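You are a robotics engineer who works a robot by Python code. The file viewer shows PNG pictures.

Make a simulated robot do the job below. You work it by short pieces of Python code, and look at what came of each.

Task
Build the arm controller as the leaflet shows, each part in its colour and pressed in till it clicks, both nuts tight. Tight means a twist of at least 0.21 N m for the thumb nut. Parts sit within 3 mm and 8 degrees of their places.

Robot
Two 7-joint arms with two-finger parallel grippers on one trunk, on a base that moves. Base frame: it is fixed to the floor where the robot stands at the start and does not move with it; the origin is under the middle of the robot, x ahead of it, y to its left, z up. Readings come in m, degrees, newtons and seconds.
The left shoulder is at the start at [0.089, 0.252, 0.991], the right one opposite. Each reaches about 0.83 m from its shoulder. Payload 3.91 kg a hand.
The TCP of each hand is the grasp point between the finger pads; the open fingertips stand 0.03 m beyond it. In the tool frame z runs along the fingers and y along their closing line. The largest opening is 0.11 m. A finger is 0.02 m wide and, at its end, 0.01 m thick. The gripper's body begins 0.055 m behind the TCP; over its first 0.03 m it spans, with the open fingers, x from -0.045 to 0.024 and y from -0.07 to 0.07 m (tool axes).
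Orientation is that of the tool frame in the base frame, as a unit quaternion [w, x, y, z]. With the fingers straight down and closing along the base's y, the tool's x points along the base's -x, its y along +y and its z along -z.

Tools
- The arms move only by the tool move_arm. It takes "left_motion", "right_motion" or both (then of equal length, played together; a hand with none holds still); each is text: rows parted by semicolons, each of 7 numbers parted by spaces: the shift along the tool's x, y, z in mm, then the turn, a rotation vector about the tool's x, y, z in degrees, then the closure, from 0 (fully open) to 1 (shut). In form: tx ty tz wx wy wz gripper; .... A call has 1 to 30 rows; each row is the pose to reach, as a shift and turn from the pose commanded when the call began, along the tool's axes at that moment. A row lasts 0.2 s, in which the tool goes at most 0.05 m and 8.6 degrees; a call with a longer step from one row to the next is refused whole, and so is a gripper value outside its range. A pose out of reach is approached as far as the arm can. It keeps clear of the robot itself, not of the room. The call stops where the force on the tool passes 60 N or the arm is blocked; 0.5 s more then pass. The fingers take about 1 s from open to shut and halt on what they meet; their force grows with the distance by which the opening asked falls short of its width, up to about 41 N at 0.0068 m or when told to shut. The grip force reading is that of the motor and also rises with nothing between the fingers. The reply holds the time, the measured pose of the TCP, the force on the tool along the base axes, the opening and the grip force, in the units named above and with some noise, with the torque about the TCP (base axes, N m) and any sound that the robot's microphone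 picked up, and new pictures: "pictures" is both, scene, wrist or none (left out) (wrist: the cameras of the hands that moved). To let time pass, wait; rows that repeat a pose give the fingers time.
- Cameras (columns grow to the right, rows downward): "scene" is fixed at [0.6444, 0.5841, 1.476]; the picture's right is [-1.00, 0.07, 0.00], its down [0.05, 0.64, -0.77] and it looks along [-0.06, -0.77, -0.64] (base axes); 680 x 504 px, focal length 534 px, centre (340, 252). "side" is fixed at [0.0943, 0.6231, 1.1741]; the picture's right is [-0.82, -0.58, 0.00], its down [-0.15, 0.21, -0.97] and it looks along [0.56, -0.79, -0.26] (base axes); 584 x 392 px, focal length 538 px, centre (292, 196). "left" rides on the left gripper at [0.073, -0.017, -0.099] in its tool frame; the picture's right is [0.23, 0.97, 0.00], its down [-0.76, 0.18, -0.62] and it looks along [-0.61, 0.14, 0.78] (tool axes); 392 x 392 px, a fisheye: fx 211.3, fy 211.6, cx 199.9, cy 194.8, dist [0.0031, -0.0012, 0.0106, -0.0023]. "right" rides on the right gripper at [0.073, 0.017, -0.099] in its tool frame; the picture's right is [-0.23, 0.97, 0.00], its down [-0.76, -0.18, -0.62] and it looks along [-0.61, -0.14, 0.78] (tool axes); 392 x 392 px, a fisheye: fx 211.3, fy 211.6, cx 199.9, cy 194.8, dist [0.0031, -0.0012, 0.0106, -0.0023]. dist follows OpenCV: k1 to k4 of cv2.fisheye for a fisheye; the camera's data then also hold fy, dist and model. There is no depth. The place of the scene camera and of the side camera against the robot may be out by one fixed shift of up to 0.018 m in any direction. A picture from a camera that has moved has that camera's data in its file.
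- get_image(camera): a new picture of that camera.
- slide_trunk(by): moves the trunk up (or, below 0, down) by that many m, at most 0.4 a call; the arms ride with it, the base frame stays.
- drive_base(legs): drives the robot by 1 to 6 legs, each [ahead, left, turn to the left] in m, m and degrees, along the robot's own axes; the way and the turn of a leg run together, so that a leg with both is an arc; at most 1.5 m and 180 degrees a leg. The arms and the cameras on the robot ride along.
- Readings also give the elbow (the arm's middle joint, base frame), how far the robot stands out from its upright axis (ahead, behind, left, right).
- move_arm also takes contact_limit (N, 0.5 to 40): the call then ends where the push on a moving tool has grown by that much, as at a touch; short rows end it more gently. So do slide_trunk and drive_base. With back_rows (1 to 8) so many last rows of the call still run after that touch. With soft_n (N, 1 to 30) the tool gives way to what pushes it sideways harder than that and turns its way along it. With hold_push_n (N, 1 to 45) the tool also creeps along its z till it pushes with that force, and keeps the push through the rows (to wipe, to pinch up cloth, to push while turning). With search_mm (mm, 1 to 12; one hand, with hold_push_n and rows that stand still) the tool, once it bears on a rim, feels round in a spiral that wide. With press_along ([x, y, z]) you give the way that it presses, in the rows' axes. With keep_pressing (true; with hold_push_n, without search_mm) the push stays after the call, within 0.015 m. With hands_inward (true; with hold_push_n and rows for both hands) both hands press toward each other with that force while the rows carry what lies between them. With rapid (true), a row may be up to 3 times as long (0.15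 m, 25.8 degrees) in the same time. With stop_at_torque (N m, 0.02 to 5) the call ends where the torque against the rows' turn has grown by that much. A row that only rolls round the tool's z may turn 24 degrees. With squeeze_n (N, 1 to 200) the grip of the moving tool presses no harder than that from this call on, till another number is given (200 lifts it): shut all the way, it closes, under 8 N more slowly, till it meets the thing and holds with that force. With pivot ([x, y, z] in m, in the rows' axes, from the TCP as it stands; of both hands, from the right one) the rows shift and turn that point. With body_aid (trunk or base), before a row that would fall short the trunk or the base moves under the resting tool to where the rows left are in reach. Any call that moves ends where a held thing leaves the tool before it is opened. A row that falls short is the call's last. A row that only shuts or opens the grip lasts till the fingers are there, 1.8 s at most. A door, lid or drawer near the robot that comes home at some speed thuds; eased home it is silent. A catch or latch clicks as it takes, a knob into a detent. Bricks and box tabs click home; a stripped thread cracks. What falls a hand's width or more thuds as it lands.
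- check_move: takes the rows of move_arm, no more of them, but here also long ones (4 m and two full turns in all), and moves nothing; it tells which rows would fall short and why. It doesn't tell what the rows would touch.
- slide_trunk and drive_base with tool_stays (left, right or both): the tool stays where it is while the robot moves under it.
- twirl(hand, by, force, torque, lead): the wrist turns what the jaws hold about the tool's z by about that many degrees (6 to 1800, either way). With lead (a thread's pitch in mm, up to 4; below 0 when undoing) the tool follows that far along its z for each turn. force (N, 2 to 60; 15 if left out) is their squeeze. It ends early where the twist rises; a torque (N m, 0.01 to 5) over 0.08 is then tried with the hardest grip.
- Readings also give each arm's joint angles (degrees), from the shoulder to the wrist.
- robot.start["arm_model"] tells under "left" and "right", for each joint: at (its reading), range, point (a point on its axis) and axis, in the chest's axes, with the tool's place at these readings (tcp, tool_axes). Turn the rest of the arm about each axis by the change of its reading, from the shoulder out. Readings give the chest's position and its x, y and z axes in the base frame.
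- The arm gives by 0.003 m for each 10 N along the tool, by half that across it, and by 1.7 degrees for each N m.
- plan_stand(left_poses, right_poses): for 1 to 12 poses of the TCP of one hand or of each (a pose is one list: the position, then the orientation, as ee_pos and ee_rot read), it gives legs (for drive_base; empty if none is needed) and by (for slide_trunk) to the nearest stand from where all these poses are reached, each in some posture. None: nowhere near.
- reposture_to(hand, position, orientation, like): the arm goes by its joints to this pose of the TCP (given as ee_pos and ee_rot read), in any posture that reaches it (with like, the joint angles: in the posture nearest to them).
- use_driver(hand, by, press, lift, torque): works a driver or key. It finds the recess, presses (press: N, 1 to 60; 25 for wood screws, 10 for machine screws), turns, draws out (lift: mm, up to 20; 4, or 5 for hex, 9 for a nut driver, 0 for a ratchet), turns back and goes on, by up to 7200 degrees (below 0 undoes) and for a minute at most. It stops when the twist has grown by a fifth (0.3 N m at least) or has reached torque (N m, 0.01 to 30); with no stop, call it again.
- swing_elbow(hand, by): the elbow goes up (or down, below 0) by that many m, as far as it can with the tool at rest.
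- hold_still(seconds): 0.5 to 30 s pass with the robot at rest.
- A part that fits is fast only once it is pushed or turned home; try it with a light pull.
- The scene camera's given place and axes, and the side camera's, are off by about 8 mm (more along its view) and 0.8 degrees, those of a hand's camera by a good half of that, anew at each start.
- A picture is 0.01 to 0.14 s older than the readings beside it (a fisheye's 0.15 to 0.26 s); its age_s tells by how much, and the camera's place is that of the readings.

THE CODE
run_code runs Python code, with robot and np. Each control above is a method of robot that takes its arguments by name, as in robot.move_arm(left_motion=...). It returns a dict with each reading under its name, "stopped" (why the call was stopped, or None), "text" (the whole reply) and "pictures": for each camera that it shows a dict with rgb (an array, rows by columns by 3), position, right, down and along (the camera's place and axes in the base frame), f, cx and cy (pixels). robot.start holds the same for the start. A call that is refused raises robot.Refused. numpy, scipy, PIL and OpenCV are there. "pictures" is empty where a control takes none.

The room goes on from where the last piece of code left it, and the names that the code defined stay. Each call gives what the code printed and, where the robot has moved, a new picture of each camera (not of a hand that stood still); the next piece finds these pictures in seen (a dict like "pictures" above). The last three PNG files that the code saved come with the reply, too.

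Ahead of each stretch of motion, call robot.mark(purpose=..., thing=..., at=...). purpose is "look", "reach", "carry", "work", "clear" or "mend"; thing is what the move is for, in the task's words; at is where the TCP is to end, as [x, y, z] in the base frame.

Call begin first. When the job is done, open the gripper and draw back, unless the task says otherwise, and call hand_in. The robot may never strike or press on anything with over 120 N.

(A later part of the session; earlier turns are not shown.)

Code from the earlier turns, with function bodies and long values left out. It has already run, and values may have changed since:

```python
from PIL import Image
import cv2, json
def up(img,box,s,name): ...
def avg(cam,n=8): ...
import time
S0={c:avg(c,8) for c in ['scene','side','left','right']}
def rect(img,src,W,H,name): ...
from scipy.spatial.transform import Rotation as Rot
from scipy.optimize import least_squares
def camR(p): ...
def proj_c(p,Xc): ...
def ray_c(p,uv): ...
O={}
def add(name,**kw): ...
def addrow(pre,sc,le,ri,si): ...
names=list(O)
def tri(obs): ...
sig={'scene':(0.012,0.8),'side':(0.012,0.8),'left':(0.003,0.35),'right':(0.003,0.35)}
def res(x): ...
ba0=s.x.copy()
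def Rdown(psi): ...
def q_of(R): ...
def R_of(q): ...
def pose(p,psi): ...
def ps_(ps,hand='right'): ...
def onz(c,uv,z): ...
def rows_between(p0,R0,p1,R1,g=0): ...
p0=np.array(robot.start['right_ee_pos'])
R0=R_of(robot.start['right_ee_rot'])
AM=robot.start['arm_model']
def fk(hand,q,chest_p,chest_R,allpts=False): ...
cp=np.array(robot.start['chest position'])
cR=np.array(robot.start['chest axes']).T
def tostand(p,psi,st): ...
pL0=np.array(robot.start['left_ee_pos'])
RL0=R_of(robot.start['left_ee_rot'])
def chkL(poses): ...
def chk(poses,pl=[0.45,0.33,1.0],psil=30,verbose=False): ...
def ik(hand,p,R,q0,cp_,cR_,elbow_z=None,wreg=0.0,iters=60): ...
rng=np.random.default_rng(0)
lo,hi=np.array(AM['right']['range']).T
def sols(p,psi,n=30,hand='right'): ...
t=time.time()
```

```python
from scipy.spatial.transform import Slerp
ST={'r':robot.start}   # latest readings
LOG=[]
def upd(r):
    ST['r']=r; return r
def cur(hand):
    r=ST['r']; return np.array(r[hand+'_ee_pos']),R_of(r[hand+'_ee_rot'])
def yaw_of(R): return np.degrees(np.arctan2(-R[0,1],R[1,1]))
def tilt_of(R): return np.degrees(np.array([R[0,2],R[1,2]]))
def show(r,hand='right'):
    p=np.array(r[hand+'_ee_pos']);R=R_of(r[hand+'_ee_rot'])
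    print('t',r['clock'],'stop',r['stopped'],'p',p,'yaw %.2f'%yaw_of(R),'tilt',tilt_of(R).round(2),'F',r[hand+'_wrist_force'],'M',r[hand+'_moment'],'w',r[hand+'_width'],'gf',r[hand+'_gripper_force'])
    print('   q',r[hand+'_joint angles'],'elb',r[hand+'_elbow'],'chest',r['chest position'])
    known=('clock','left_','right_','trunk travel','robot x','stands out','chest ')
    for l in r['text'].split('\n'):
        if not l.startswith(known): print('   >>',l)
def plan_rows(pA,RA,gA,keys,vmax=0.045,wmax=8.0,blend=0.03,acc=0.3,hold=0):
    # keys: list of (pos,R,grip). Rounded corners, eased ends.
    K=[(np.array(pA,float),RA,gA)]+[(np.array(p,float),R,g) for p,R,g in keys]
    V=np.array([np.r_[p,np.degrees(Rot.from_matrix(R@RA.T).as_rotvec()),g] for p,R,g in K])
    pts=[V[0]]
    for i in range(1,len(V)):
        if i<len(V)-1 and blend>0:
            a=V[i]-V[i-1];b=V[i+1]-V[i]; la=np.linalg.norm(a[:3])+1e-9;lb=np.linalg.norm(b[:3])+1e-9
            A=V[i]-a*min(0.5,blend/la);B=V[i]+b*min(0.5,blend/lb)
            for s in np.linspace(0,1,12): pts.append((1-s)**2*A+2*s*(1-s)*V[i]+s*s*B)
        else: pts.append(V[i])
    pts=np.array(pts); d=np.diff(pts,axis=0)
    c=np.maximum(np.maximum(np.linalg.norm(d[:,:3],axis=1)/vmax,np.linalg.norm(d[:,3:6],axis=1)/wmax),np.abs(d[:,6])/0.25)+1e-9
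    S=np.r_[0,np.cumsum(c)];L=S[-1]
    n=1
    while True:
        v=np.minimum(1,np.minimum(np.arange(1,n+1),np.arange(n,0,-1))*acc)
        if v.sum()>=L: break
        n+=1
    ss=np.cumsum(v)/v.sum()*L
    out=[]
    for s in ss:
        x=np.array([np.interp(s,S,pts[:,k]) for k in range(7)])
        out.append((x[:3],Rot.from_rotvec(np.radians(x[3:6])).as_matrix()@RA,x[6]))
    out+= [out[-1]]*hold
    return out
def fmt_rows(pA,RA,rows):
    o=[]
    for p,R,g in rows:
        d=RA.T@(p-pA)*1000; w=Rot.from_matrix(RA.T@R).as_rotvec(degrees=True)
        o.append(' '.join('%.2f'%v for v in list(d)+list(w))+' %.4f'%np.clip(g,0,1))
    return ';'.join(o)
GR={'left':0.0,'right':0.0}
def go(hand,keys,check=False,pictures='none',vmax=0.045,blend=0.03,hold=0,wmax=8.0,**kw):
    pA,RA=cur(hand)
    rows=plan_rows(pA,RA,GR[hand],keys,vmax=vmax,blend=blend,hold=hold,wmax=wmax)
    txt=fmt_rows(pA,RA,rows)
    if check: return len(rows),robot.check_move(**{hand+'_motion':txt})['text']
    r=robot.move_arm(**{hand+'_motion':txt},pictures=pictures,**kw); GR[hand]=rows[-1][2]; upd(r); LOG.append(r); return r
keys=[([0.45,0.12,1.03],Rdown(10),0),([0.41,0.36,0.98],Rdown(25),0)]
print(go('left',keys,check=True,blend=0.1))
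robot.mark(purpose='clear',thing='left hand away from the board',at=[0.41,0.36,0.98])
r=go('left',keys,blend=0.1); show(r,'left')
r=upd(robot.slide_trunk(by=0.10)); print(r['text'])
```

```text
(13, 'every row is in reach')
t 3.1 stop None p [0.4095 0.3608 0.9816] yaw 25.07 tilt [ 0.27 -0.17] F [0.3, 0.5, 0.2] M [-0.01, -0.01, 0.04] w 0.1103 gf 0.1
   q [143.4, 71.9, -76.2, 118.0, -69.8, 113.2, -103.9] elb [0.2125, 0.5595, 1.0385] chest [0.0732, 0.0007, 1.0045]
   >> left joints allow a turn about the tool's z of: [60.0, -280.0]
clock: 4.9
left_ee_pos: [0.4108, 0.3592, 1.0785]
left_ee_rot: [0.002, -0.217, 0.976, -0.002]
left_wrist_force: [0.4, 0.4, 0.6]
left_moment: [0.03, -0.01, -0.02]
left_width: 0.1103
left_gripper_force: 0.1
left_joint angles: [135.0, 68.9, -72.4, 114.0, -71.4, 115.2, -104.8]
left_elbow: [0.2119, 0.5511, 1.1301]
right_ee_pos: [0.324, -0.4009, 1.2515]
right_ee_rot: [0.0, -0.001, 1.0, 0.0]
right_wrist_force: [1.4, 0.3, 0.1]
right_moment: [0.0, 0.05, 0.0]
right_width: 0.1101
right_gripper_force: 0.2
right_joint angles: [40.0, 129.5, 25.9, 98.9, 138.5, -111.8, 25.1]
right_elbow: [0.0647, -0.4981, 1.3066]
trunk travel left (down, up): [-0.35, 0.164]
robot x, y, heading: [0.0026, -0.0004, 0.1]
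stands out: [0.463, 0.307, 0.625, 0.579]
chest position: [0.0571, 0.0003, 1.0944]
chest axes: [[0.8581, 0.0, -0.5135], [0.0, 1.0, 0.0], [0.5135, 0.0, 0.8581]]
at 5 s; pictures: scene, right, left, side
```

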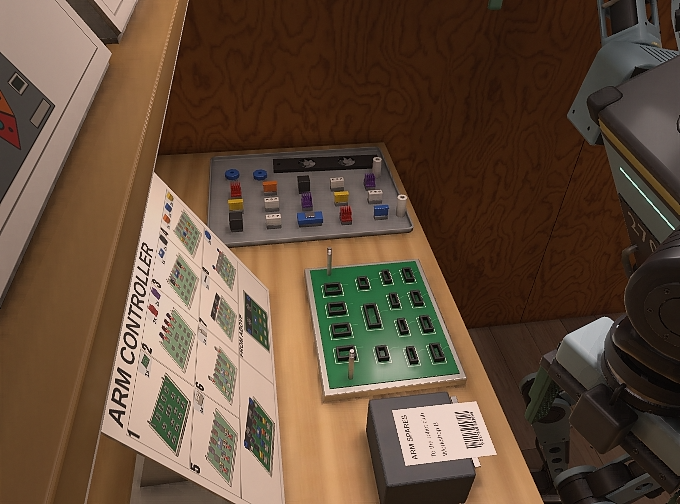

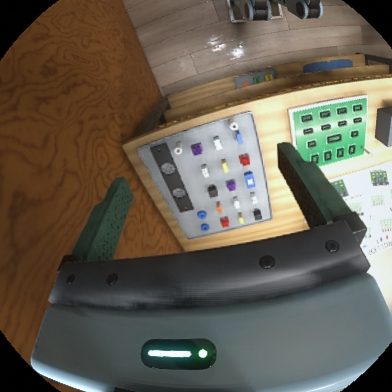

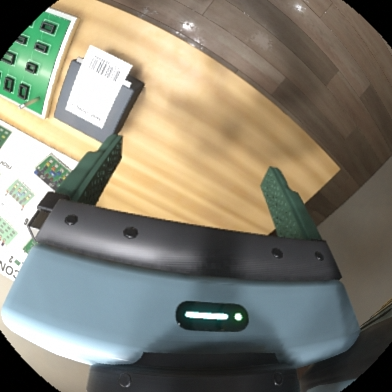

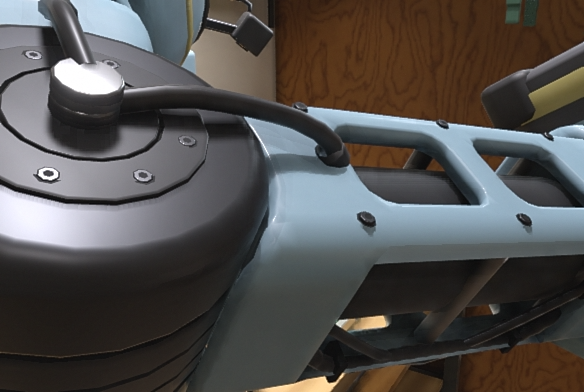

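```python
VIEWS=[]
def tcp_now():
    return cur('right')
def snap(n=6,tag=''):
    ims=[];Ps=[];Rs=[];cps=[];cRs=[]
    for i in range(n):
        r=robot.get_image(camera='right'); p=r['pictures']['right']; ims.append(p['rgb'].astype(np.float32))
        cps.append(p['position']);cRs.append(camR(p))
        if 'right_ee_pos' in r: Ps.append(r['right_ee_pos']);Rs.append(R_of(r['right_ee_rot']))
    v=dict(p); v['f32']=np.mean(ims,0); v['rgb']=np.clip(v['f32'],0,255).astype(np.uint8)
    v['cp']=np.mean(cps,0); v['cR']=Rot.from_matrix(cRs).mean().as_matrix(); v['tag']=tag; v['cps']=np.array(cps)
    v['tcp'],v['tR']=cur('right'); v['keys']=list(r.keys()); v['width']=ST['r']['right_width']
    VIEWS.append(v); return v
v=snap(6,'high'); print(v['keys']); print(v['cps'])
print('cam in tool',v['tR'].T@(v['cp']-v['tcp']),'\n',v['tR'].T@v['cR'])
print('start',R0.T@(S0['right']['position']-p0),'\n',R0.T@camR(S0['right']))
cp=np.array(ST['r']['chest position']); cR=np.array(ST['r']['chest axes']).T
qA=[130,45,-85,100,100,-90,30]
P2=[('red2',[0.80,-0.4275,0.845],5),('red2u',[0.80,-0.4275,0.89],5),('rel1',[0.79,-0.309,0.845],5),('nut2',[0.8175,-0.506,0.838],5),('nut1',[0.752,-0.5,0.838],5),('sp1',[0.447,-0.344,0.855],5),('fuseB',[0.492,-0.334,0.845],5),
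('T3',[0.45,0.045,0.86],95),('T0',[0.466,-0.134,0.86],95),('S1u',[0.588,0.083,0.95],95),('S1',[0.588,0.083,0.86],95),('D3',[0.592,0.04,0.86],95)]
sh=cp+cR@np.array([0.02,-0.252,0])
for st in [(0.14,-0.03,5),(0.15,-0.06,5),(0.12,-0.05,12),(0.13,-0.07,12),(0.11,-0.06,17),(0.12,-0.09,17)]:
    o=[]
    for n,p,psi in P2:
        pp,ps=tostand(p,psi,st)
        q,e,el,m=ik('right',pp,Rdown(ps),qA,cp,cR,wreg=0.3,iters=60)
        o.append('%s %s(q4 %d)'%(n,('m%d'%m if e<1e-3 else 'X%.3f'%e),q[3]))
    print(st,'; '.join(o))
```

```text
['stopped', 'text', 'taken', 'pictures']
[[ 0.2517 -0.3816  1.3526]
 [ 0.2517 -0.3816  1.3526]
 [ 0.2517 -0.3816  1.3526]
 [ 0.2517 -0.3816  1.3526]
 [ 0.2517 -0.3816  1.3526]
 [ 0.2517 -0.3816  1.3526]]
cam in tool [ 0.0723  0.0194 -0.1011] 
 [[-0.2278 -0.7616 -0.6067]
 [ 0.9737 -0.1784 -0.1416]
 [-0.0004 -0.623   0.7822]]
start [ 0.0722  0.0187 -0.0998] 
 [[-0.2285 -0.7625 -0.6053]
 [ 0.9736 -0.1792 -0.1417]
 [-0.0004 -0.6217  0.7833]]
(0.14, -0.03, 5) red2 m28(q4 57); red2u m24(q4 58); rel1 m29(q4 69); nut2 m28(q4 32); nut1 m29(q4 66); sp1 X0.043(q4 144); fuseB m2(q4 141); T3 m26(q4 116); T0 m3(q4 140); S1u m24(q4 86); S1 m24(q4 87); D3 m31(q4 94)
(0.15, -0.06, 5) red2 m28(q4 64); red2u m24(q4 65); rel1 m29(q4 73); nut2 m28(q4 46); nut1 m29(q4 73); sp1 X0.069(q4 144); fuseB X0.001(q4 144); T3 m21(q4 112); T0 m5(q4 138); S1u m19(q4 82); S1 m19(q4 82); D3 m26(q4 91)
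(0.12, -0.05, 12) red2 m28(q4 62); red2u m24(q4 63); rel1 m28(q4 72); nut2 m28(q4 41); nut1 m29(q4 70); sp1 X0.061(q4 144); fuseB m0(q4 143); T3 m27(q4 116); T0 m2(q4 141); S1u m25(q4 87); S1 m30(q4 87); D3 m30(q4 95)
(0.13, -0.07, 12) red2 m28(q4 68); red2u m24(q4 68); rel1 m29(q4 76); nut2 m29(q4 50); nut1 m29(q4 76); sp1 X0.084(q4 144); fuseB X0.014(q4 144); T3 m28(q4 113); T0 m3(q4 140); S1u m25(q4 84); S1 m26(q4 85); D3 m30(q4 93)
(0.11, -0.06, 17) red2 m28(q4 65); red2u m23(q4 66); rel1 m28(q4 76); nut2 m29(q4 46); nut1 m30(q4 73); sp1 X0.077(q4 144); fuseB X0.008(q4 144); T3 m25(q4 118); T0 m0(q4 143); S1u m25(q4 89); S1 m30(q4 89); D3 m30(q4 97)
(0.12, -0.09, 17) red2 m28(q4 72); red2u m24(q4 72); rel1 m29(q4 79); nut2 m29(q4 56); nut1 m30(q4 80); sp1 X0.104(q4 144); fuseB X0.030(q4 144); T3 m30(q4 113); T0 m2(q4 141); S1u m25(q4 84); S1 m30(q4 85); D3 m30(q4 93)
at 5 s; pictures: none, as the robot has not moved
```

```python
stA=(0.132,0.0,5)
o=[]
for n,p,psi in P2:
    pp,ps=tostand(p,psi,stA)
    q,e,el,m=ik('right',pp,Rdown(ps),qA,cp,cR,wreg=0.3,iters=60)
    print(n,e.round(4),q.round(0),el.round(3))
pp,ps=tostand([0.56,-0.35,1.0],5,stA); print(pp,ps)
qT,e,el,m=ik('right',pp,Rdown(ps),qA,cp,cR,wreg=0.3,iters=60); print(qT,e,el,m)
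qc=np.array(ST['r']['right_joint angles'])
for s in np.linspace(0,1,9):
    P,Rt,pts,_=fk('right',qc+(qT-qc)*s,cp,cR,True); print(round(s,2),P.round(3),Rt[:,2].round(2),pts[3].round(3),pts[5].round(3))
```

```text
red2 0.0 [113.  47. -84.  50.  86. -87.   3.] [ 0.323 -0.473  1.054]
red2u 0.0 [119.  47. -87.  51.  88. -91.   4.] [ 0.322 -0.476  1.078]
rel1 0.0 [115.  43. -88.  66.  87. -86.  23.] [ 0.337 -0.456  1.057]
nut2 0.0081 [112.  37. -73.  18.  77. -87. -20.] [ 0.355 -0.43   1.051]
nut1 0.0 [111.  59. -83.  58.  86. -86.  -0.] [ 0.271 -0.52   1.052]
sp1 0.0152 [ 89.  97. -70. 144.  82. -81.  51.] [ 0.071 -0.586  1.098]
fuseB 0.0 [ 96.  87. -76. 138.  81. -84.  51.] [ 0.117 -0.583  1.072]
T3 0.0 [123.   9. -98. 121.  88. -82.  22.] [ 0.407 -0.277  1.094]
T0 0.0 [120.  46. -97. 142.  83. -86.   6.] [ 0.327 -0.47   1.077]
S1u 0.0 [131.   7. -92.  91. 100. -89.  -6.] [ 0.403 -0.26   1.142]
S1 0.0 [121.   6. -96.  92.  90. -84.  -5.] [ 0.408 -0.259  1.082]
D3 0.0 [121.  14. -96.  98.  90. -84.  -6.] [ 0.405 -0.302  1.084]
[ 0.3985 -0.3864  1.    ] 0
[ 127.2169   78.4537  -76.9739  121.3148  101.3817 -105.6498   44.5823] 1.091410842601806e-16 [ 0.1682 -0.5719  1.1014] 9.35022910709175
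0.0 [ 0.325 -0.4    1.253] [ 0.  0. -1.] [ 0.066 -0.5    1.307] [ 0.325 -0.401  1.443]
0.12 [ 0.31  -0.451  1.221] [ 0.02  0.05 -1.  ] [ 0.038 -0.527  1.27 ] [ 0.305 -0.461  1.41 ]
0.25 [ 0.302 -0.485  1.178] [ 0.03  0.11 -0.99] [ 0.023 -0.549  1.228] [ 0.295 -0.506  1.367]
0.38 [ 0.304 -0.5    1.132] [ 0.03  0.16 -0.99] [ 0.023 -0.566  1.185] [ 0.299 -0.53   1.319]
0.5 [ 0.317 -0.497  1.088] [ 0.01  0.19 -0.98] [ 0.037 -0.578  1.147] [ 0.314 -0.534  1.274]
0.62 [ 0.337 -0.479  1.051] [-0.01  0.2  -0.98] [ 0.062 -0.584  1.117] [ 0.338 -0.517  1.237]
0.75 [ 0.359 -0.451  1.025] [-0.02  0.17 -0.99] [ 0.095 -0.585  1.098] [ 0.363 -0.483  1.212]
0.88 [ 0.381 -0.418  1.008] [-0.02  0.1  -0.99] [ 0.132 -0.581  1.093] [ 0.385 -0.438  1.197]
1.0 [ 0.398 -0.386  1.   ] [-0. -0. -1.] [ 0.168 -0.572  1.101] [ 0.398 -0.386  1.19 ]
at 5 s; pictures: none, as the robot has not moved
```

```python
robot.mark(purpose='reach',thing='red driver on the tray',at=[0.56,-0.35,1.0])
r=upd(robot.reposture_to(hand='right',position=[float(a) for a in pp],orientation=[float(a) for a in q_of(Rdown(0))],like=[float(a) for a in qT])); show(r)
print(r['stands out'])
v=snap(4,'rep'); print('cam in tool',v['tR'].T@(v['cp']-v['tcp']),'\n',v['tR'].T@v['cR'])
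if r['stopped'] is None:
    r=upd(robot.drive_base(legs=[[0.13,-0.005,4.9]])); print(r['text'])
    v=snap(6,'hoverA'); print('cam in tool',v['tR'].T@(v['cp']-v['tcp']),'\n',v['tR'].T@v['cR'])
    up(v['rgb'],(60,20,392,270),4,'a.png')
```

```text
t 8.8 stop None p [ 0.3987 -0.3866  1.0005] yaw 0.00 tilt [-0.11 -0.11] F [0.2, 0.2, -0.6] M [0.01, 0.0, -0.01] w 0.1101 gf 0.1
   q [120.4, 77.8, -70.3, 121.1, 100.4, -106.8, 44.8] elb [0.1707, -0.5694, 1.0973] chest [0.0562, 0.0004, 1.097]
[0.463, 0.306, 0.625, 0.642]
cam in tool [ 0.0735  0.019  -0.0983] 
 [[-0.2278 -0.7615 -0.6068]
 [ 0.9737 -0.1791 -0.1407]
 [-0.0015 -0.6229  0.7823]]
clock: 14.2
left_ee_pos: [0.4887, 0.3879, 1.0801]
left_ee_rot: [0.002, -0.251, 0.968, -0.003]
left_wrist_force: [0.9, 0.7, -0.6]
left_moment: [0.0, -0.02, -0.03]
left_width: 0.1103
left_gripper_force: 0.1
left_joint angles: [134.7, 69.1, -72.8, 114.2, -71.7, 114.8, -104.9]
left_elbow: [0.2779, 0.5686, 1.1338]
right_ee_pos: [0.5308, -0.3583, 1.0007]
right_ee_rot: [-0.001, -0.035, 0.999, 0.001]
right_wrist_force: [0.2, -0.8, 0.2]
right_moment: [-0.01, 0.0, 0.02]
right_width: 0.1101
right_gripper_force: 0.1
right_joint angles: [120.3, 77.9, -70.3, 121.1, 100.4, -106.8, 44.8]
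right_elbow: [0.3162, -0.5589, 1.0973]
trunk travel left (down, up): [-0.352, 0.163]
robot x, y, heading: [0.1045, 0.0022, 4.0]
stands out: [0.462, 0.306, 0.625, 0.642]
chest position: [0.1604, 0.0042, 1.097]
chest axes: [[0.8583, 0.0599, -0.5097], [-0.0696, 0.9976, 0.0], [0.5084, 0.0355, 0.8604]]
stops so far: 1
stopped in leg 1: the robot was blocked (the scanner: something stands in the base's way); the commanded pose is now the measured one
cam in tool [ 0.0736  0.0202 -0.0994] 
 [[-0.2271 -0.7637 -0.6044]
 [ 0.9739 -0.1765 -0.1429]
 [ 0.0025 -0.621   0.7838]]
at 14 s; pictures: scene, right, left, side, a.png
```

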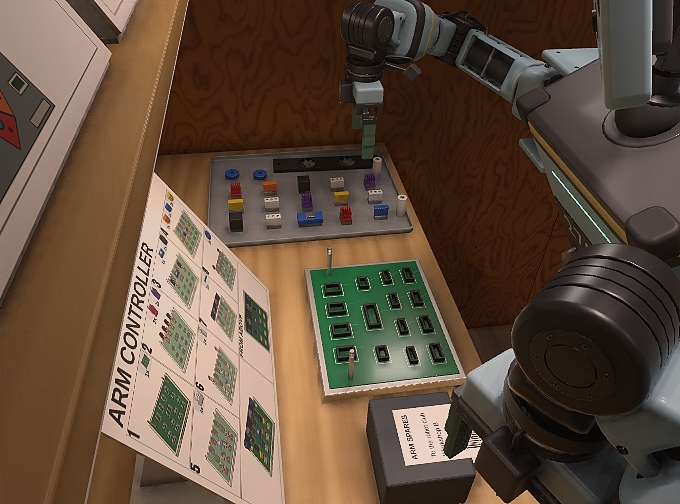

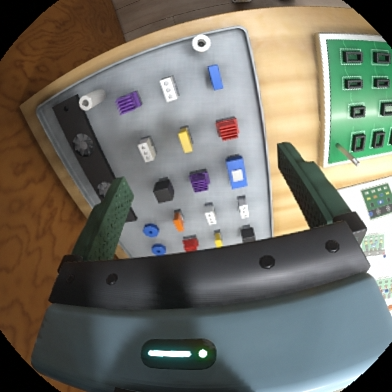

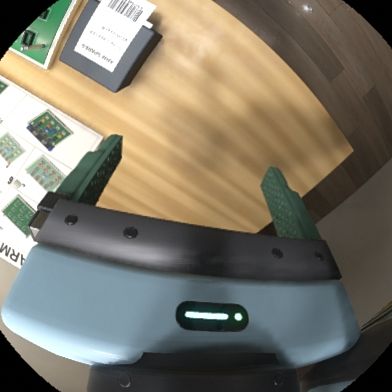

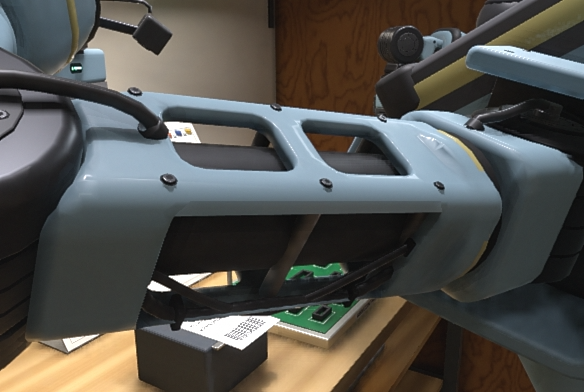

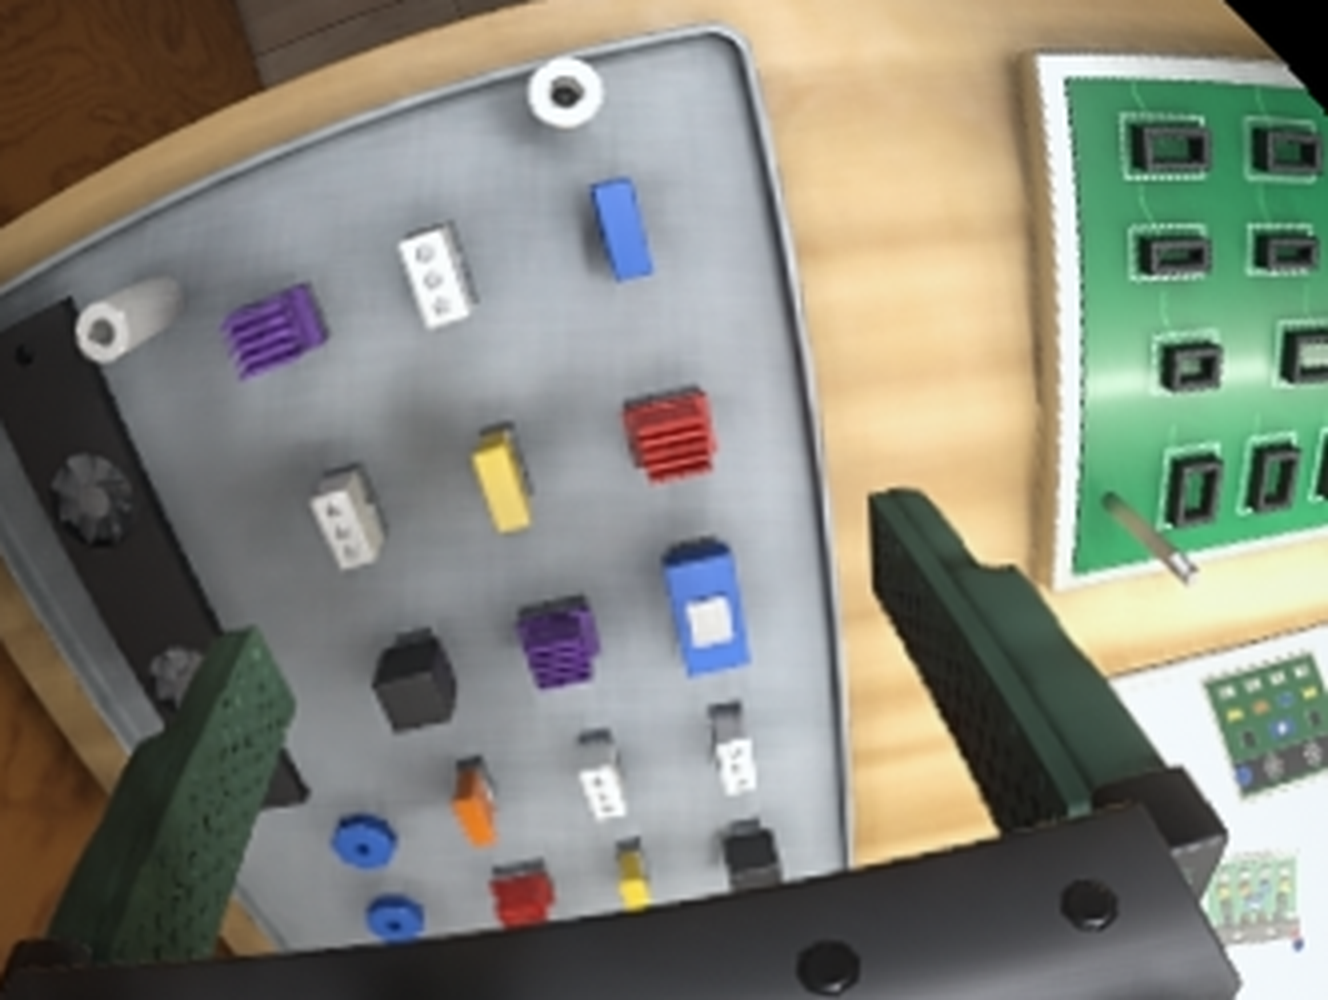

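```python
v0=dict(S0['right']); v0['cp']=np.array(S0['right']['position']); v0['cR']=camR(S0['right']); v0['tag']='start'; v0['tcp']=p0; v0['tR']=R0; v0['width']=0.11
VIEWS.insert(0,v0)
HE=np.zeros(6)   # correction of the right camera in its own frame
def campose(v,he=None):
    he=HE if he is None else he
    return v['cp']+v['cR']@he[:3], v['cR']@Rot.from_rotvec(he[3:]).as_matrix()
d=ba0[18:24]; HE=np.r_[v0['cR'].T@d[:3],v0['cR'].T@d[3:]]
PIXOFF=0.5  # continuous (edge based) coordinates -> array index
def proj(v,X,he=None):
    t,R=campose(v,he); return proj_c(v,(np.atleast_2d(X)-t)@R)
def samp(v,uv,key='f32'):
    m=(uv-PIXOFF).astype(np.float32)
    return cv2.remap(v[key].astype(np.float32),m[...,0],m[...,1],cv2.INTER_CUBIC,borderMode=cv2.BORDER_CONSTANT)
def ortho(v,c,yaw,hw,hh,res=0.0002):
    # top view: picture up = +x', picture left = +y' (as the robot sees it)
    a=np.arange(-hh,hh,res)+res/2; b=np.arange(-hw,hw,res)+res/2
    B,A=np.meshgrid(b,a); cs,sn=np.cos(np.radians(yaw)),np.sin(np.radians(yaw))
    x=-A;y=-B
    X=np.stack([c[0]+cs*x-sn*y,c[1]+sn*x+cs*y,np.full_like(x,c[2])],-1)
    uv=proj(v,X.reshape(-1,3)).reshape(A.shape+(2,))
    return np.clip(samp(v,uv),0,255).astype(np.uint8)
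print([v['tag'] for v in VIEWS])
up(VIEWS[2]['rgb'],(90,50,392,270),4.5,'a.png')
ims=[ortho(v,[0.535,-0.04,0.823],5.1,0.15,0.12,0.0005) for v in VIEWS]
Image.fromarray(np.vstack([np.hstack(ims[:2]),np.hstack(ims[2:4])])).save('b.png')
ims=[ortho(v,[0.63,-0.43,0.83],5.1,0.16,0.22,0.0006) for v in VIEWS]
Image.fromarray(np.vstack([np.hstack(ims[:2]),np.hstack(ims[2:4])])).save('c.png')
```

```text
['start', 'high', 'rep', 'hoverA']
at 14 s; pictures: a.png, b.png, c.png
```

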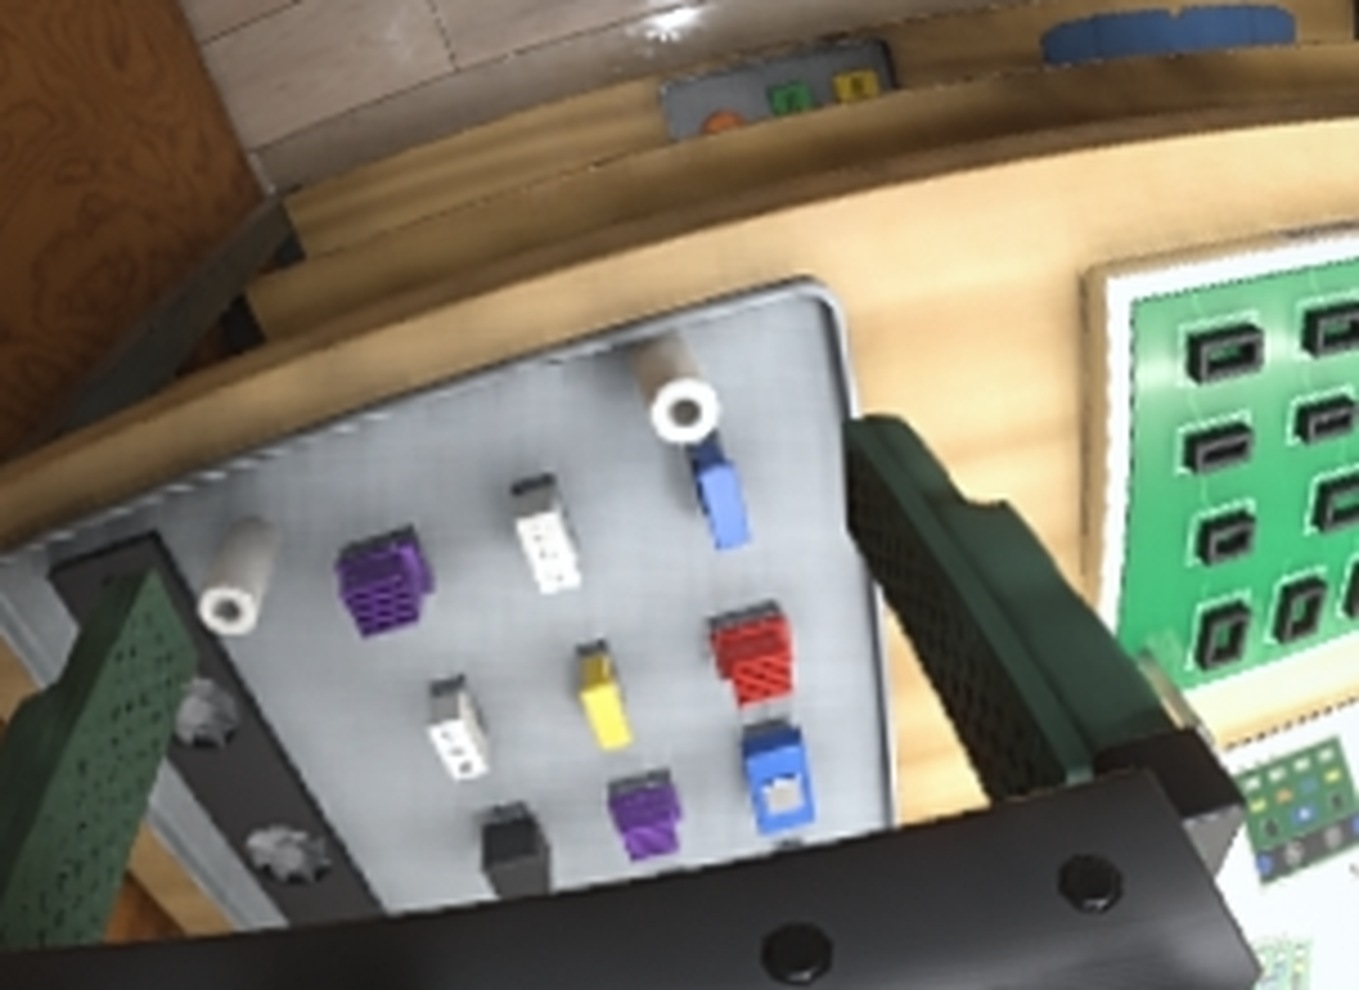

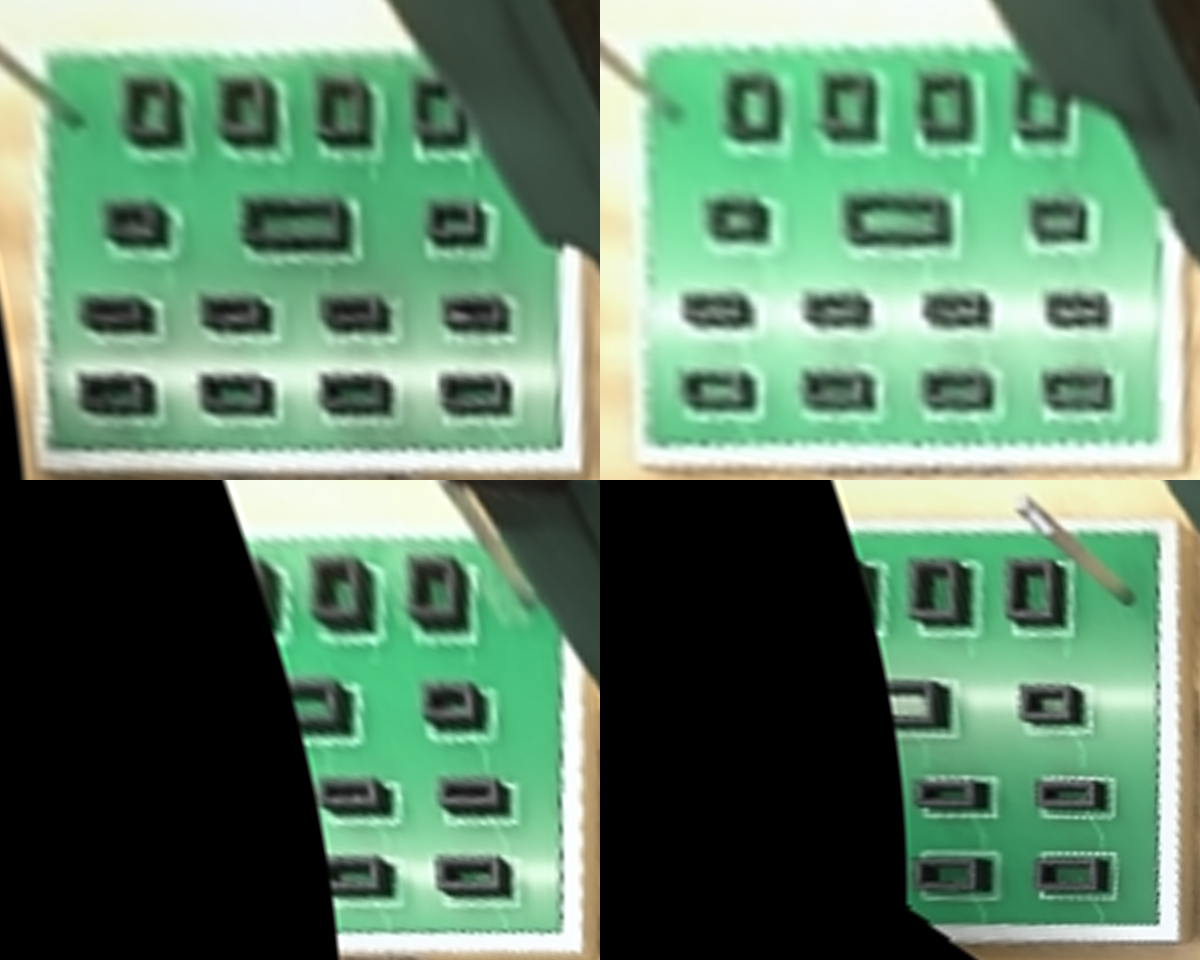

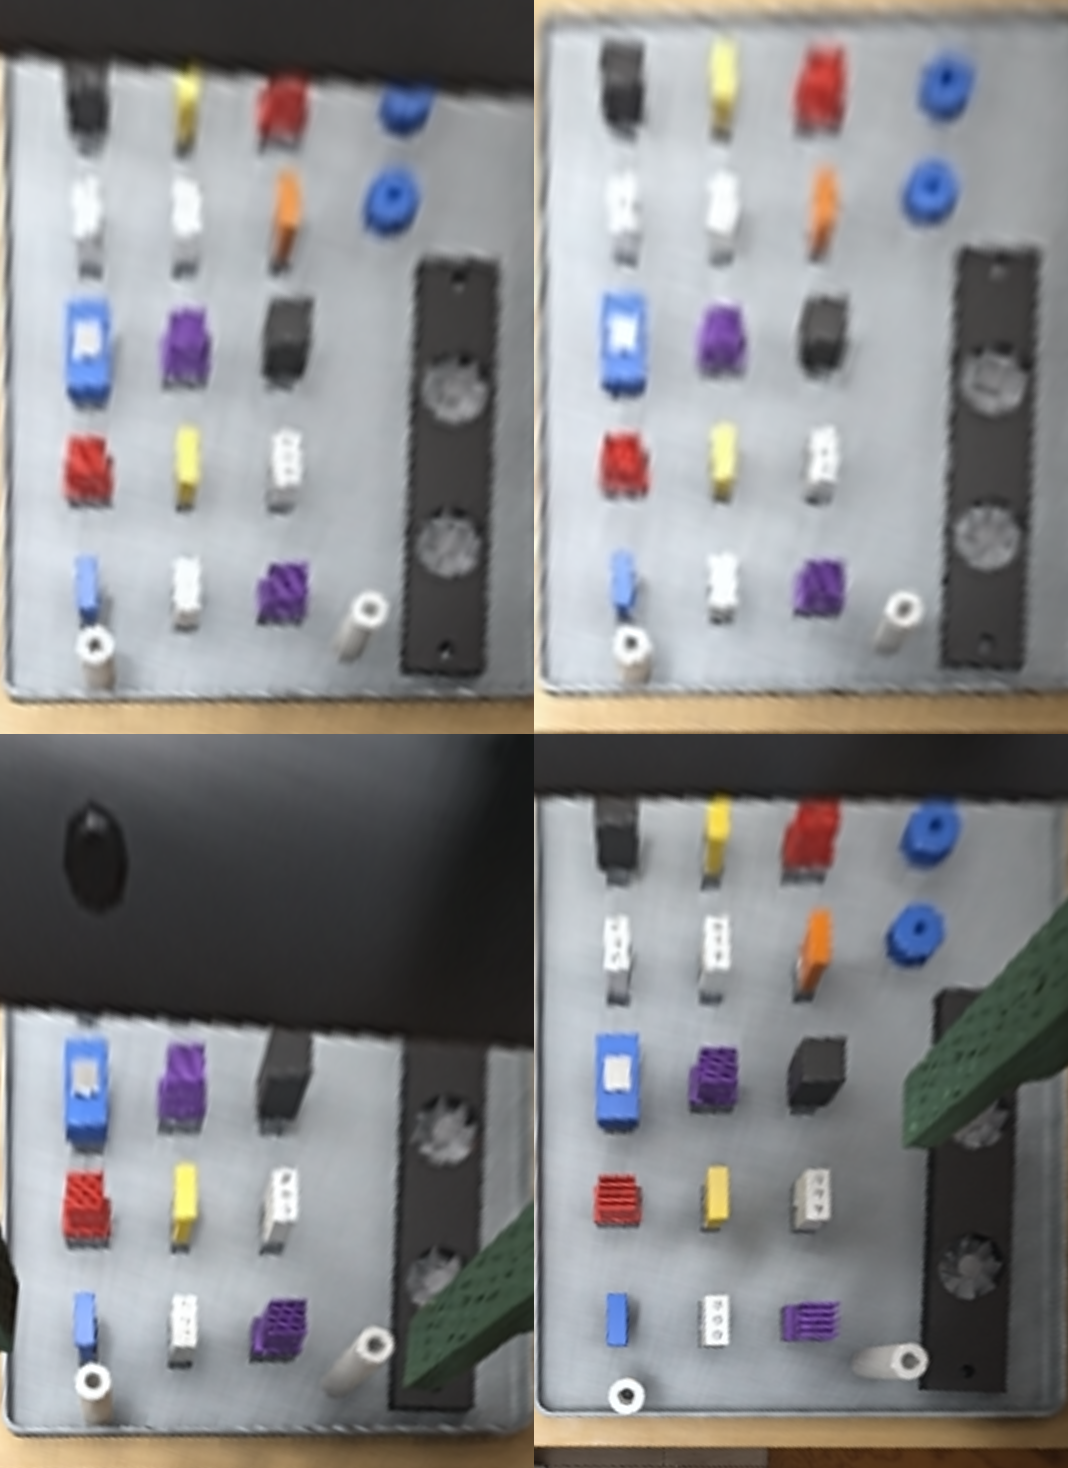

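```python
OV={}  # name -> {view index: uv}
for n in O:
    if 'right' in O[n]: OV.setdefault(n,{})[0]=O[n]['right']
def addv(i,cr,**kw):
    for n,(X,Y) in kw.items(): OV.setdefault(n,{})[i]=(cr[0]+X/cr[2],cr[1]+Y/cr[2])
addv(3,(60,20,4),sp1=(566,94),sp2=(103,333),fuseB=(622.5,229),term2=(432,279),fuseY1=(502,488),term4=(341,531),ctrl=(709,621),term1=(736,767),term3=(603,792),nut1=(364,846),nut2=(397,919),fanA=(93,500),red1=(678,450),pur1=(563,665),rel2=(418,705),Gnr=(1064,77),Gfr=(1073,577),S0b=(1110,499),S0t=(1190,574),T0=(1178,149),F0=(1180,256),M0=(1197,369),D0=(1201,492),T1=(1296,151),F1=(1294,254),D1=(1280,478))
addv(2,(90,50,4.5),sp1=(685,411),sp2=(226,609),fuseB=(726,515),term2=(551,560),term4=(461,752),fuseY1=(608,717),ctrl=(783,795),Gnr=(1134,299),T0=(1233,352),F0=(1225,449),M0=(1234,538),D0=(1230,637),fanB=(288,853))
fixed=['scene','side','left']
def BA(x0=None):
    def res(x):
        r=[];X=x[24:].reshape(-1,3)
        for i,c in enumerate(fixed):
            d=x[6*i:6*i+6]; R=Rot.from_rotvec(d[3:]).as_matrix()@camR(S0[c]); t=S0[c]['position']+d[:3]
            r+=list(d[:3]/sig[c][0])+list(d[3:]/np.radians(sig[c][1]))
            idx=[j for j,n in enumerate(names) if c in O[n]]
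            r+=list(((proj_c(S0[c],(X[idx]-t)@R)-np.array([O[names[j]][c] for j in idx]))/0.4).ravel())
        he=x[18:24]; r+=list(he[:3]/0.003)+list(he[3:]/np.radians(0.4))
        for i,v in enumerate(VIEWS):
            idx=[j for j,n in enumerate(names) if i in OV.get(n,{})]
            if idx: r+=list(((proj(v,X[idx],he)-np.array([OV[names[j]][i] for j in idx]))/0.3).ravel())
        return np.array(r)
    return least_squares(res,x0,loss='soft_l1',x_scale=0.01)
x0=ba0.copy(); x0[18:24]=HE
s=BA(x0); ba1=s.x.copy(); HE=ba1[18:24].copy()
print(np.sqrt(np.mean(s.fun**2)),HE[:3]*1000,np.degrees(HE[3:]))
W1={n:ba1[24:].reshape(-1,3)[j] for j,n in enumerate(names)}
for n in names: print(n,W1[n],{i:(proj(VIEWS[i],W1[n])[0]-uv).round(1).tolist() for i,uv in OV.get(n,{}).items()})
```

```text
0.9673393888621629 [ 1.4668 -2.7759  4.7797] [ 0.2013 -0.0813  0.4467]
Gfr [ 0.6433 -0.1503  0.8165] {3: [0.1, -0.2]}
Gnr [ 0.4426 -0.1689  0.8158] {0: [-0.4, -0.3], 3: [0.4, -0.2], 2: [-0.1, 0.2]}
Gnl [0.4188 0.091  0.8173] {0: [-0.5, -0.3]}
Gfl [0.6169 0.1099 0.8181] {0: [-0.0, 0.1]}
T0 [ 0.4638 -0.1265  0.8249] {0: [0.4, -0.2], 3: [-0.0, -0.3], 2: [-0.1, 0.7]}
T1 [ 0.4582 -0.0664  0.825 ] {0: [0.5, 0.2], 3: [-0.3, 0.2]}
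T2 [ 0.4525 -0.0075  0.8249] {0: [0.2, 0.1]}
T3 [0.4471 0.0523 0.8256] {0: [0.1, 0.2]}
F0 [ 0.5038 -0.123   0.8247] {0: [0.4, 0.0], 3: [-0.0, -0.1], 2: [-0.1, 0.3]}
F1 [ 0.4982 -0.0631  0.8252] {0: [0.3, 0.2], 3: [-0.4, -0.4]}
F2 [ 0.4924 -0.0035  0.825 ] {0: [0.1, -0.0]}
F3 [0.487  0.0561 0.8253] {0: [0.2, 0.2]}
M0 [ 0.5477 -0.1085  0.8248] {0: [0.5, 0.2], 3: [-0.0, -0.3], 2: [-0.5, 0.5]}
M1 [ 0.5402 -0.0291  0.8245] {0: [0.2, -0.0]}
M2 [0.5329 0.0507 0.825 ] {0: [-0.1, 0.1]}
D0 [ 0.602  -0.0951  0.8252] {0: [0.7, 0.5], 3: [-0.1, -0.1], 2: [-0.2, 0.1]}
D1 [ 0.5974 -0.0474  0.8252] {0: [0.5, 0.2], 3: [-0.3, 0.0]}
D2 [ 0.5933 -0.0001  0.8249] {0: [0.2, -0.1]}
D3 [0.5889 0.0475 0.825 ] {0: [0.0, -0.1]}
S0t [ 0.6066 -0.1388  0.877 ] {3: [-0.1, -0.3]}
S1t [0.585  0.0889 0.8775] {}
S0b [ 0.607  -0.1382  0.8172] {3: [0.0, 0.0]}
S1b [0.5856 0.0934 0.82  ] {0: [-0.1, -0.4]}
sp1 [ 0.4453 -0.3378  0.8449] {0: [-0.4, -0.2], 3: [-0.0, -0.2], 2: [0.2, 0.2]}
sp2 [ 0.4798 -0.4932  0.8445] {0: [-0.8, -0.2], 3: [-0.1, -0.1], 2: [0.4, 0.3]}
nut1 [ 0.7494 -0.4902  0.8147] {0: [-0.0, 0.5], 3: [-0.1, 0.0]}
nut2 [ 0.8139 -0.493   0.8142] {3: [-0.1, 0.8]}
fuseB [ 0.489  -0.3279  0.8333] {0: [-0.1, -0.7], 3: [-0.0, 0.5], 2: [0.2, -0.2]}
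red1 [ 0.5641 -0.3197  0.8307] {0: [0.8, 0.7], 3: [-0.2, -0.1]}
ctrl [ 0.6391 -0.3132  0.8231] {0: [-0.5, -0.3], 3: [0.2, 0.0], 2: [0.0, -0.1]}
term1 [ 0.7134 -0.306   0.8279] {0: [-0.6, -0.7], 3: [0.2, 0.0]}
rel1 [ 0.7877 -0.2991  0.836 ] {}
term2 [ 0.4947 -0.387   0.8312] {0: [-0.2, -0.7], 3: [0.2, 0.5], 2: [-0.0, -0.1]}
fuseY1 [ 0.569  -0.3799  0.8306] {0: [-0.4, -1.2], 3: [0.1, 0.2], 2: [0.1, 0.2]}
pur1 [ 0.6444 -0.3719  0.8309] {0: [0.2, 1.3], 3: [-0.2, -0.2]}
term3 [ 0.7189 -0.3656  0.8275] {0: [-0.3, -0.4], 3: [0.1, 0.2]}
fuseY2 [ 0.7925 -0.3562  0.8319] {}
pur2 [ 0.5009 -0.4455  0.8306] {0: [-0.0, 0.1]}
term4 [ 0.5753 -0.4394  0.8281] {0: [-0.1, -0.4], 3: [0.7, 0.1], 2: [-0.3, 0.1]}
rel2 [ 0.6505 -0.431   0.8358] {0: [0.7, 1.5], 3: [-0.3, -0.1]}
fuseO [ 0.7238 -0.4241  0.8312] {0: [0.0, -0.1]}
red2 [ 0.7984 -0.4176  0.8315] {}
fanA [ 0.5461 -0.5476  0.8078] {0: [-0.1, 0.2], 3: [0.1, -0.2]}
fanB [ 0.6423 -0.5427  0.8066] {0: [-0.2, -0.2], 2: [0.2, 0.1]}
holeB [ 0.7099 -0.5382  0.8087] {0: [0.1, -0.3]}
at 14 s; pictures: none, as the robot has not moved
```

```python
def gw(w): return 1-w/0.11
robot.mark(purpose='reach',thing='red driver',at=[0.565,-0.322,0.845])
r=go('right',[([0.565,-0.322,0.885],Rdown(5.1),gw(0.05))],hold=1); show(r)
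v=snap(6,'pre_red1'); print('cam in tool',v['tR'].T@(v['cp']-v['tcp']),'\n',v['tR'].T@v['cR'])
up(v['rgb'],(110,70,310,260),6,'a.png')
Image.fromarray(ortho(v,[0.60,-0.36,0.83],5.1,0.1,0.13,0.0002)).save('b.png')
```

```text
t 15.8 stop None p [ 0.5644 -0.321   0.8845] yaw 5.27 tilt [-0.33 -0.24] F [0.9, 0.4, -0.1] M [-0.01, 0.0, -0.02] w 0.0496 gf 0.0
   q [107.1, 71.0, -76.5, 119.0, 86.6, -93.0, 46.2] elb [0.3529, -0.5393, 1.0625] chest [0.1604, 0.0042, 1.097]
   >> right joints allow a turn about the tool's z of: [120.0, -210.0]
   >> stops so far: 1
cam in tool [ 0.0734  0.0194 -0.0996] 
 [[-0.2282 -0.7623 -0.6057]
 [ 0.9736 -0.1784 -0.1423]
 [ 0.0004 -0.6222  0.7829]]
at 16 s; pictures: scene, right, side, a.png, b.png
```

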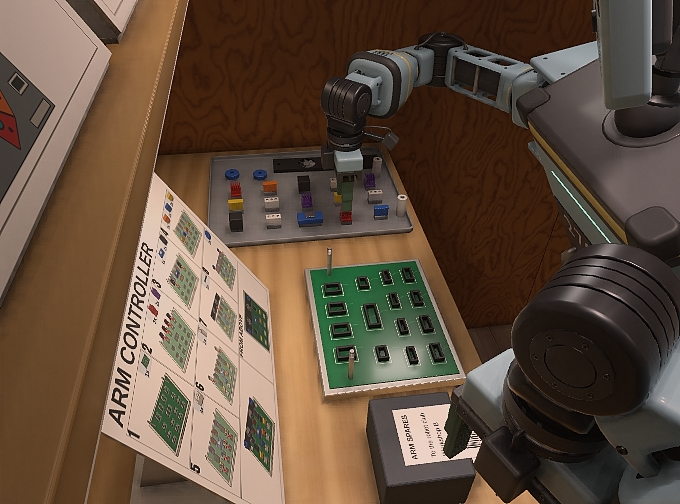

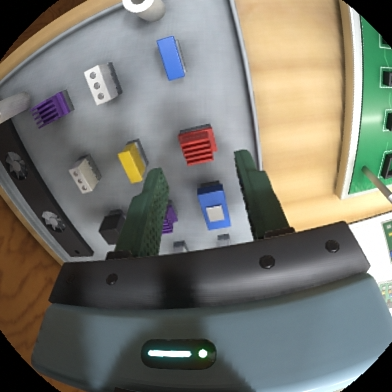

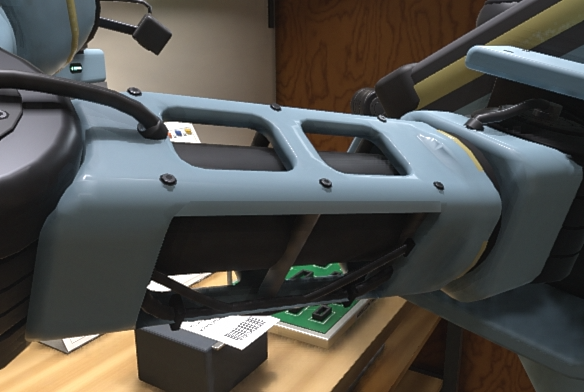

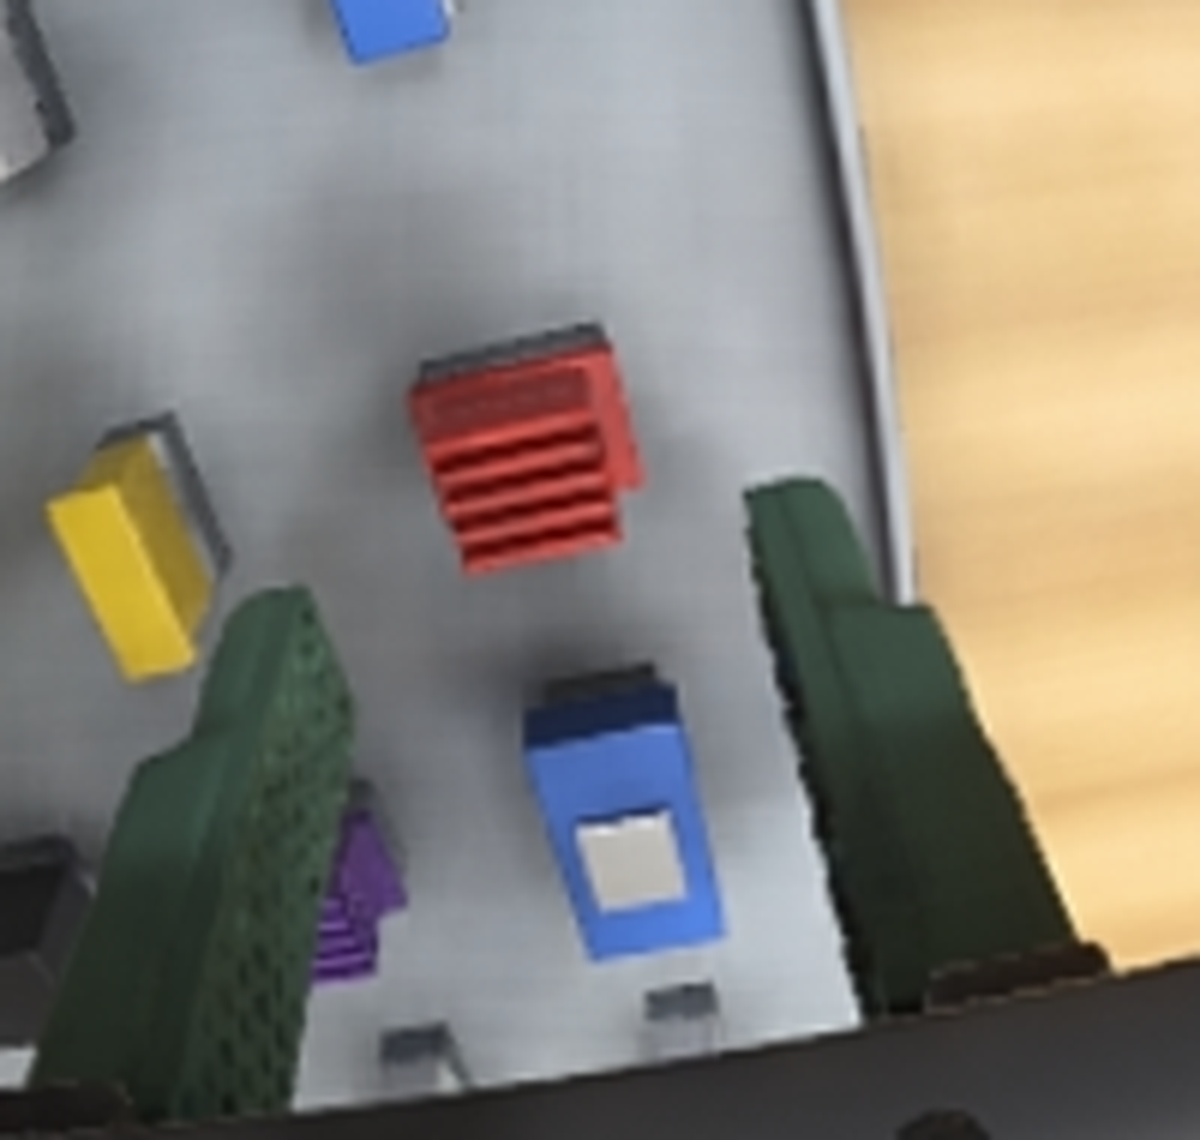

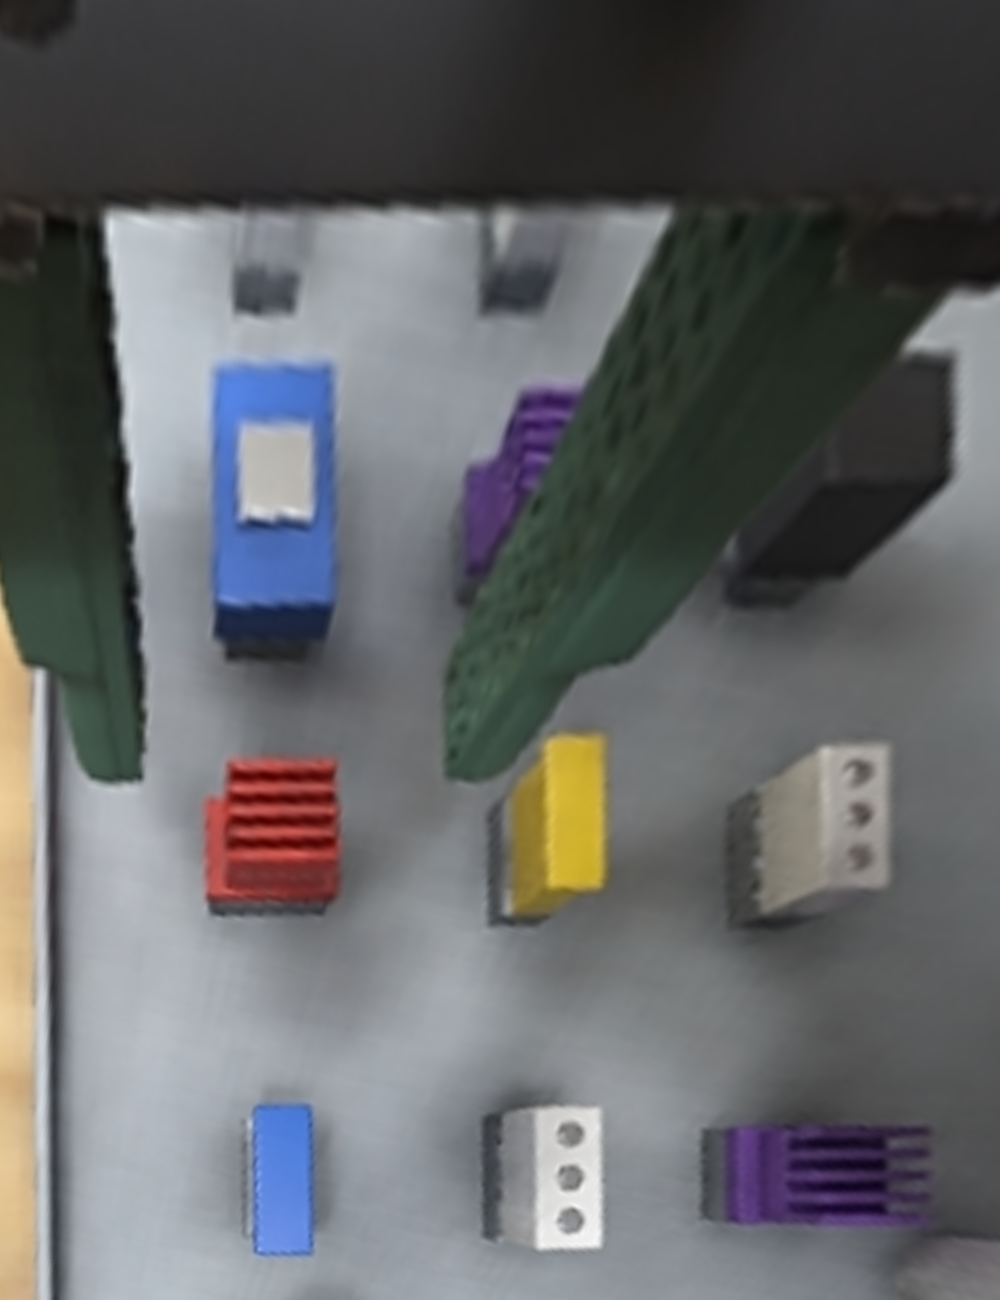

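```python
up(v['rgb'],(0,0,200,200),7,'a.png')
up(S0['side']['rgb'],(265,188,410,250),10,'b.png')
up(S0['scene']['rgb'],(285,168,412,232),11,'c.png')
```

```text
at 16 s; pictures: a.png, b.png, c.png
```

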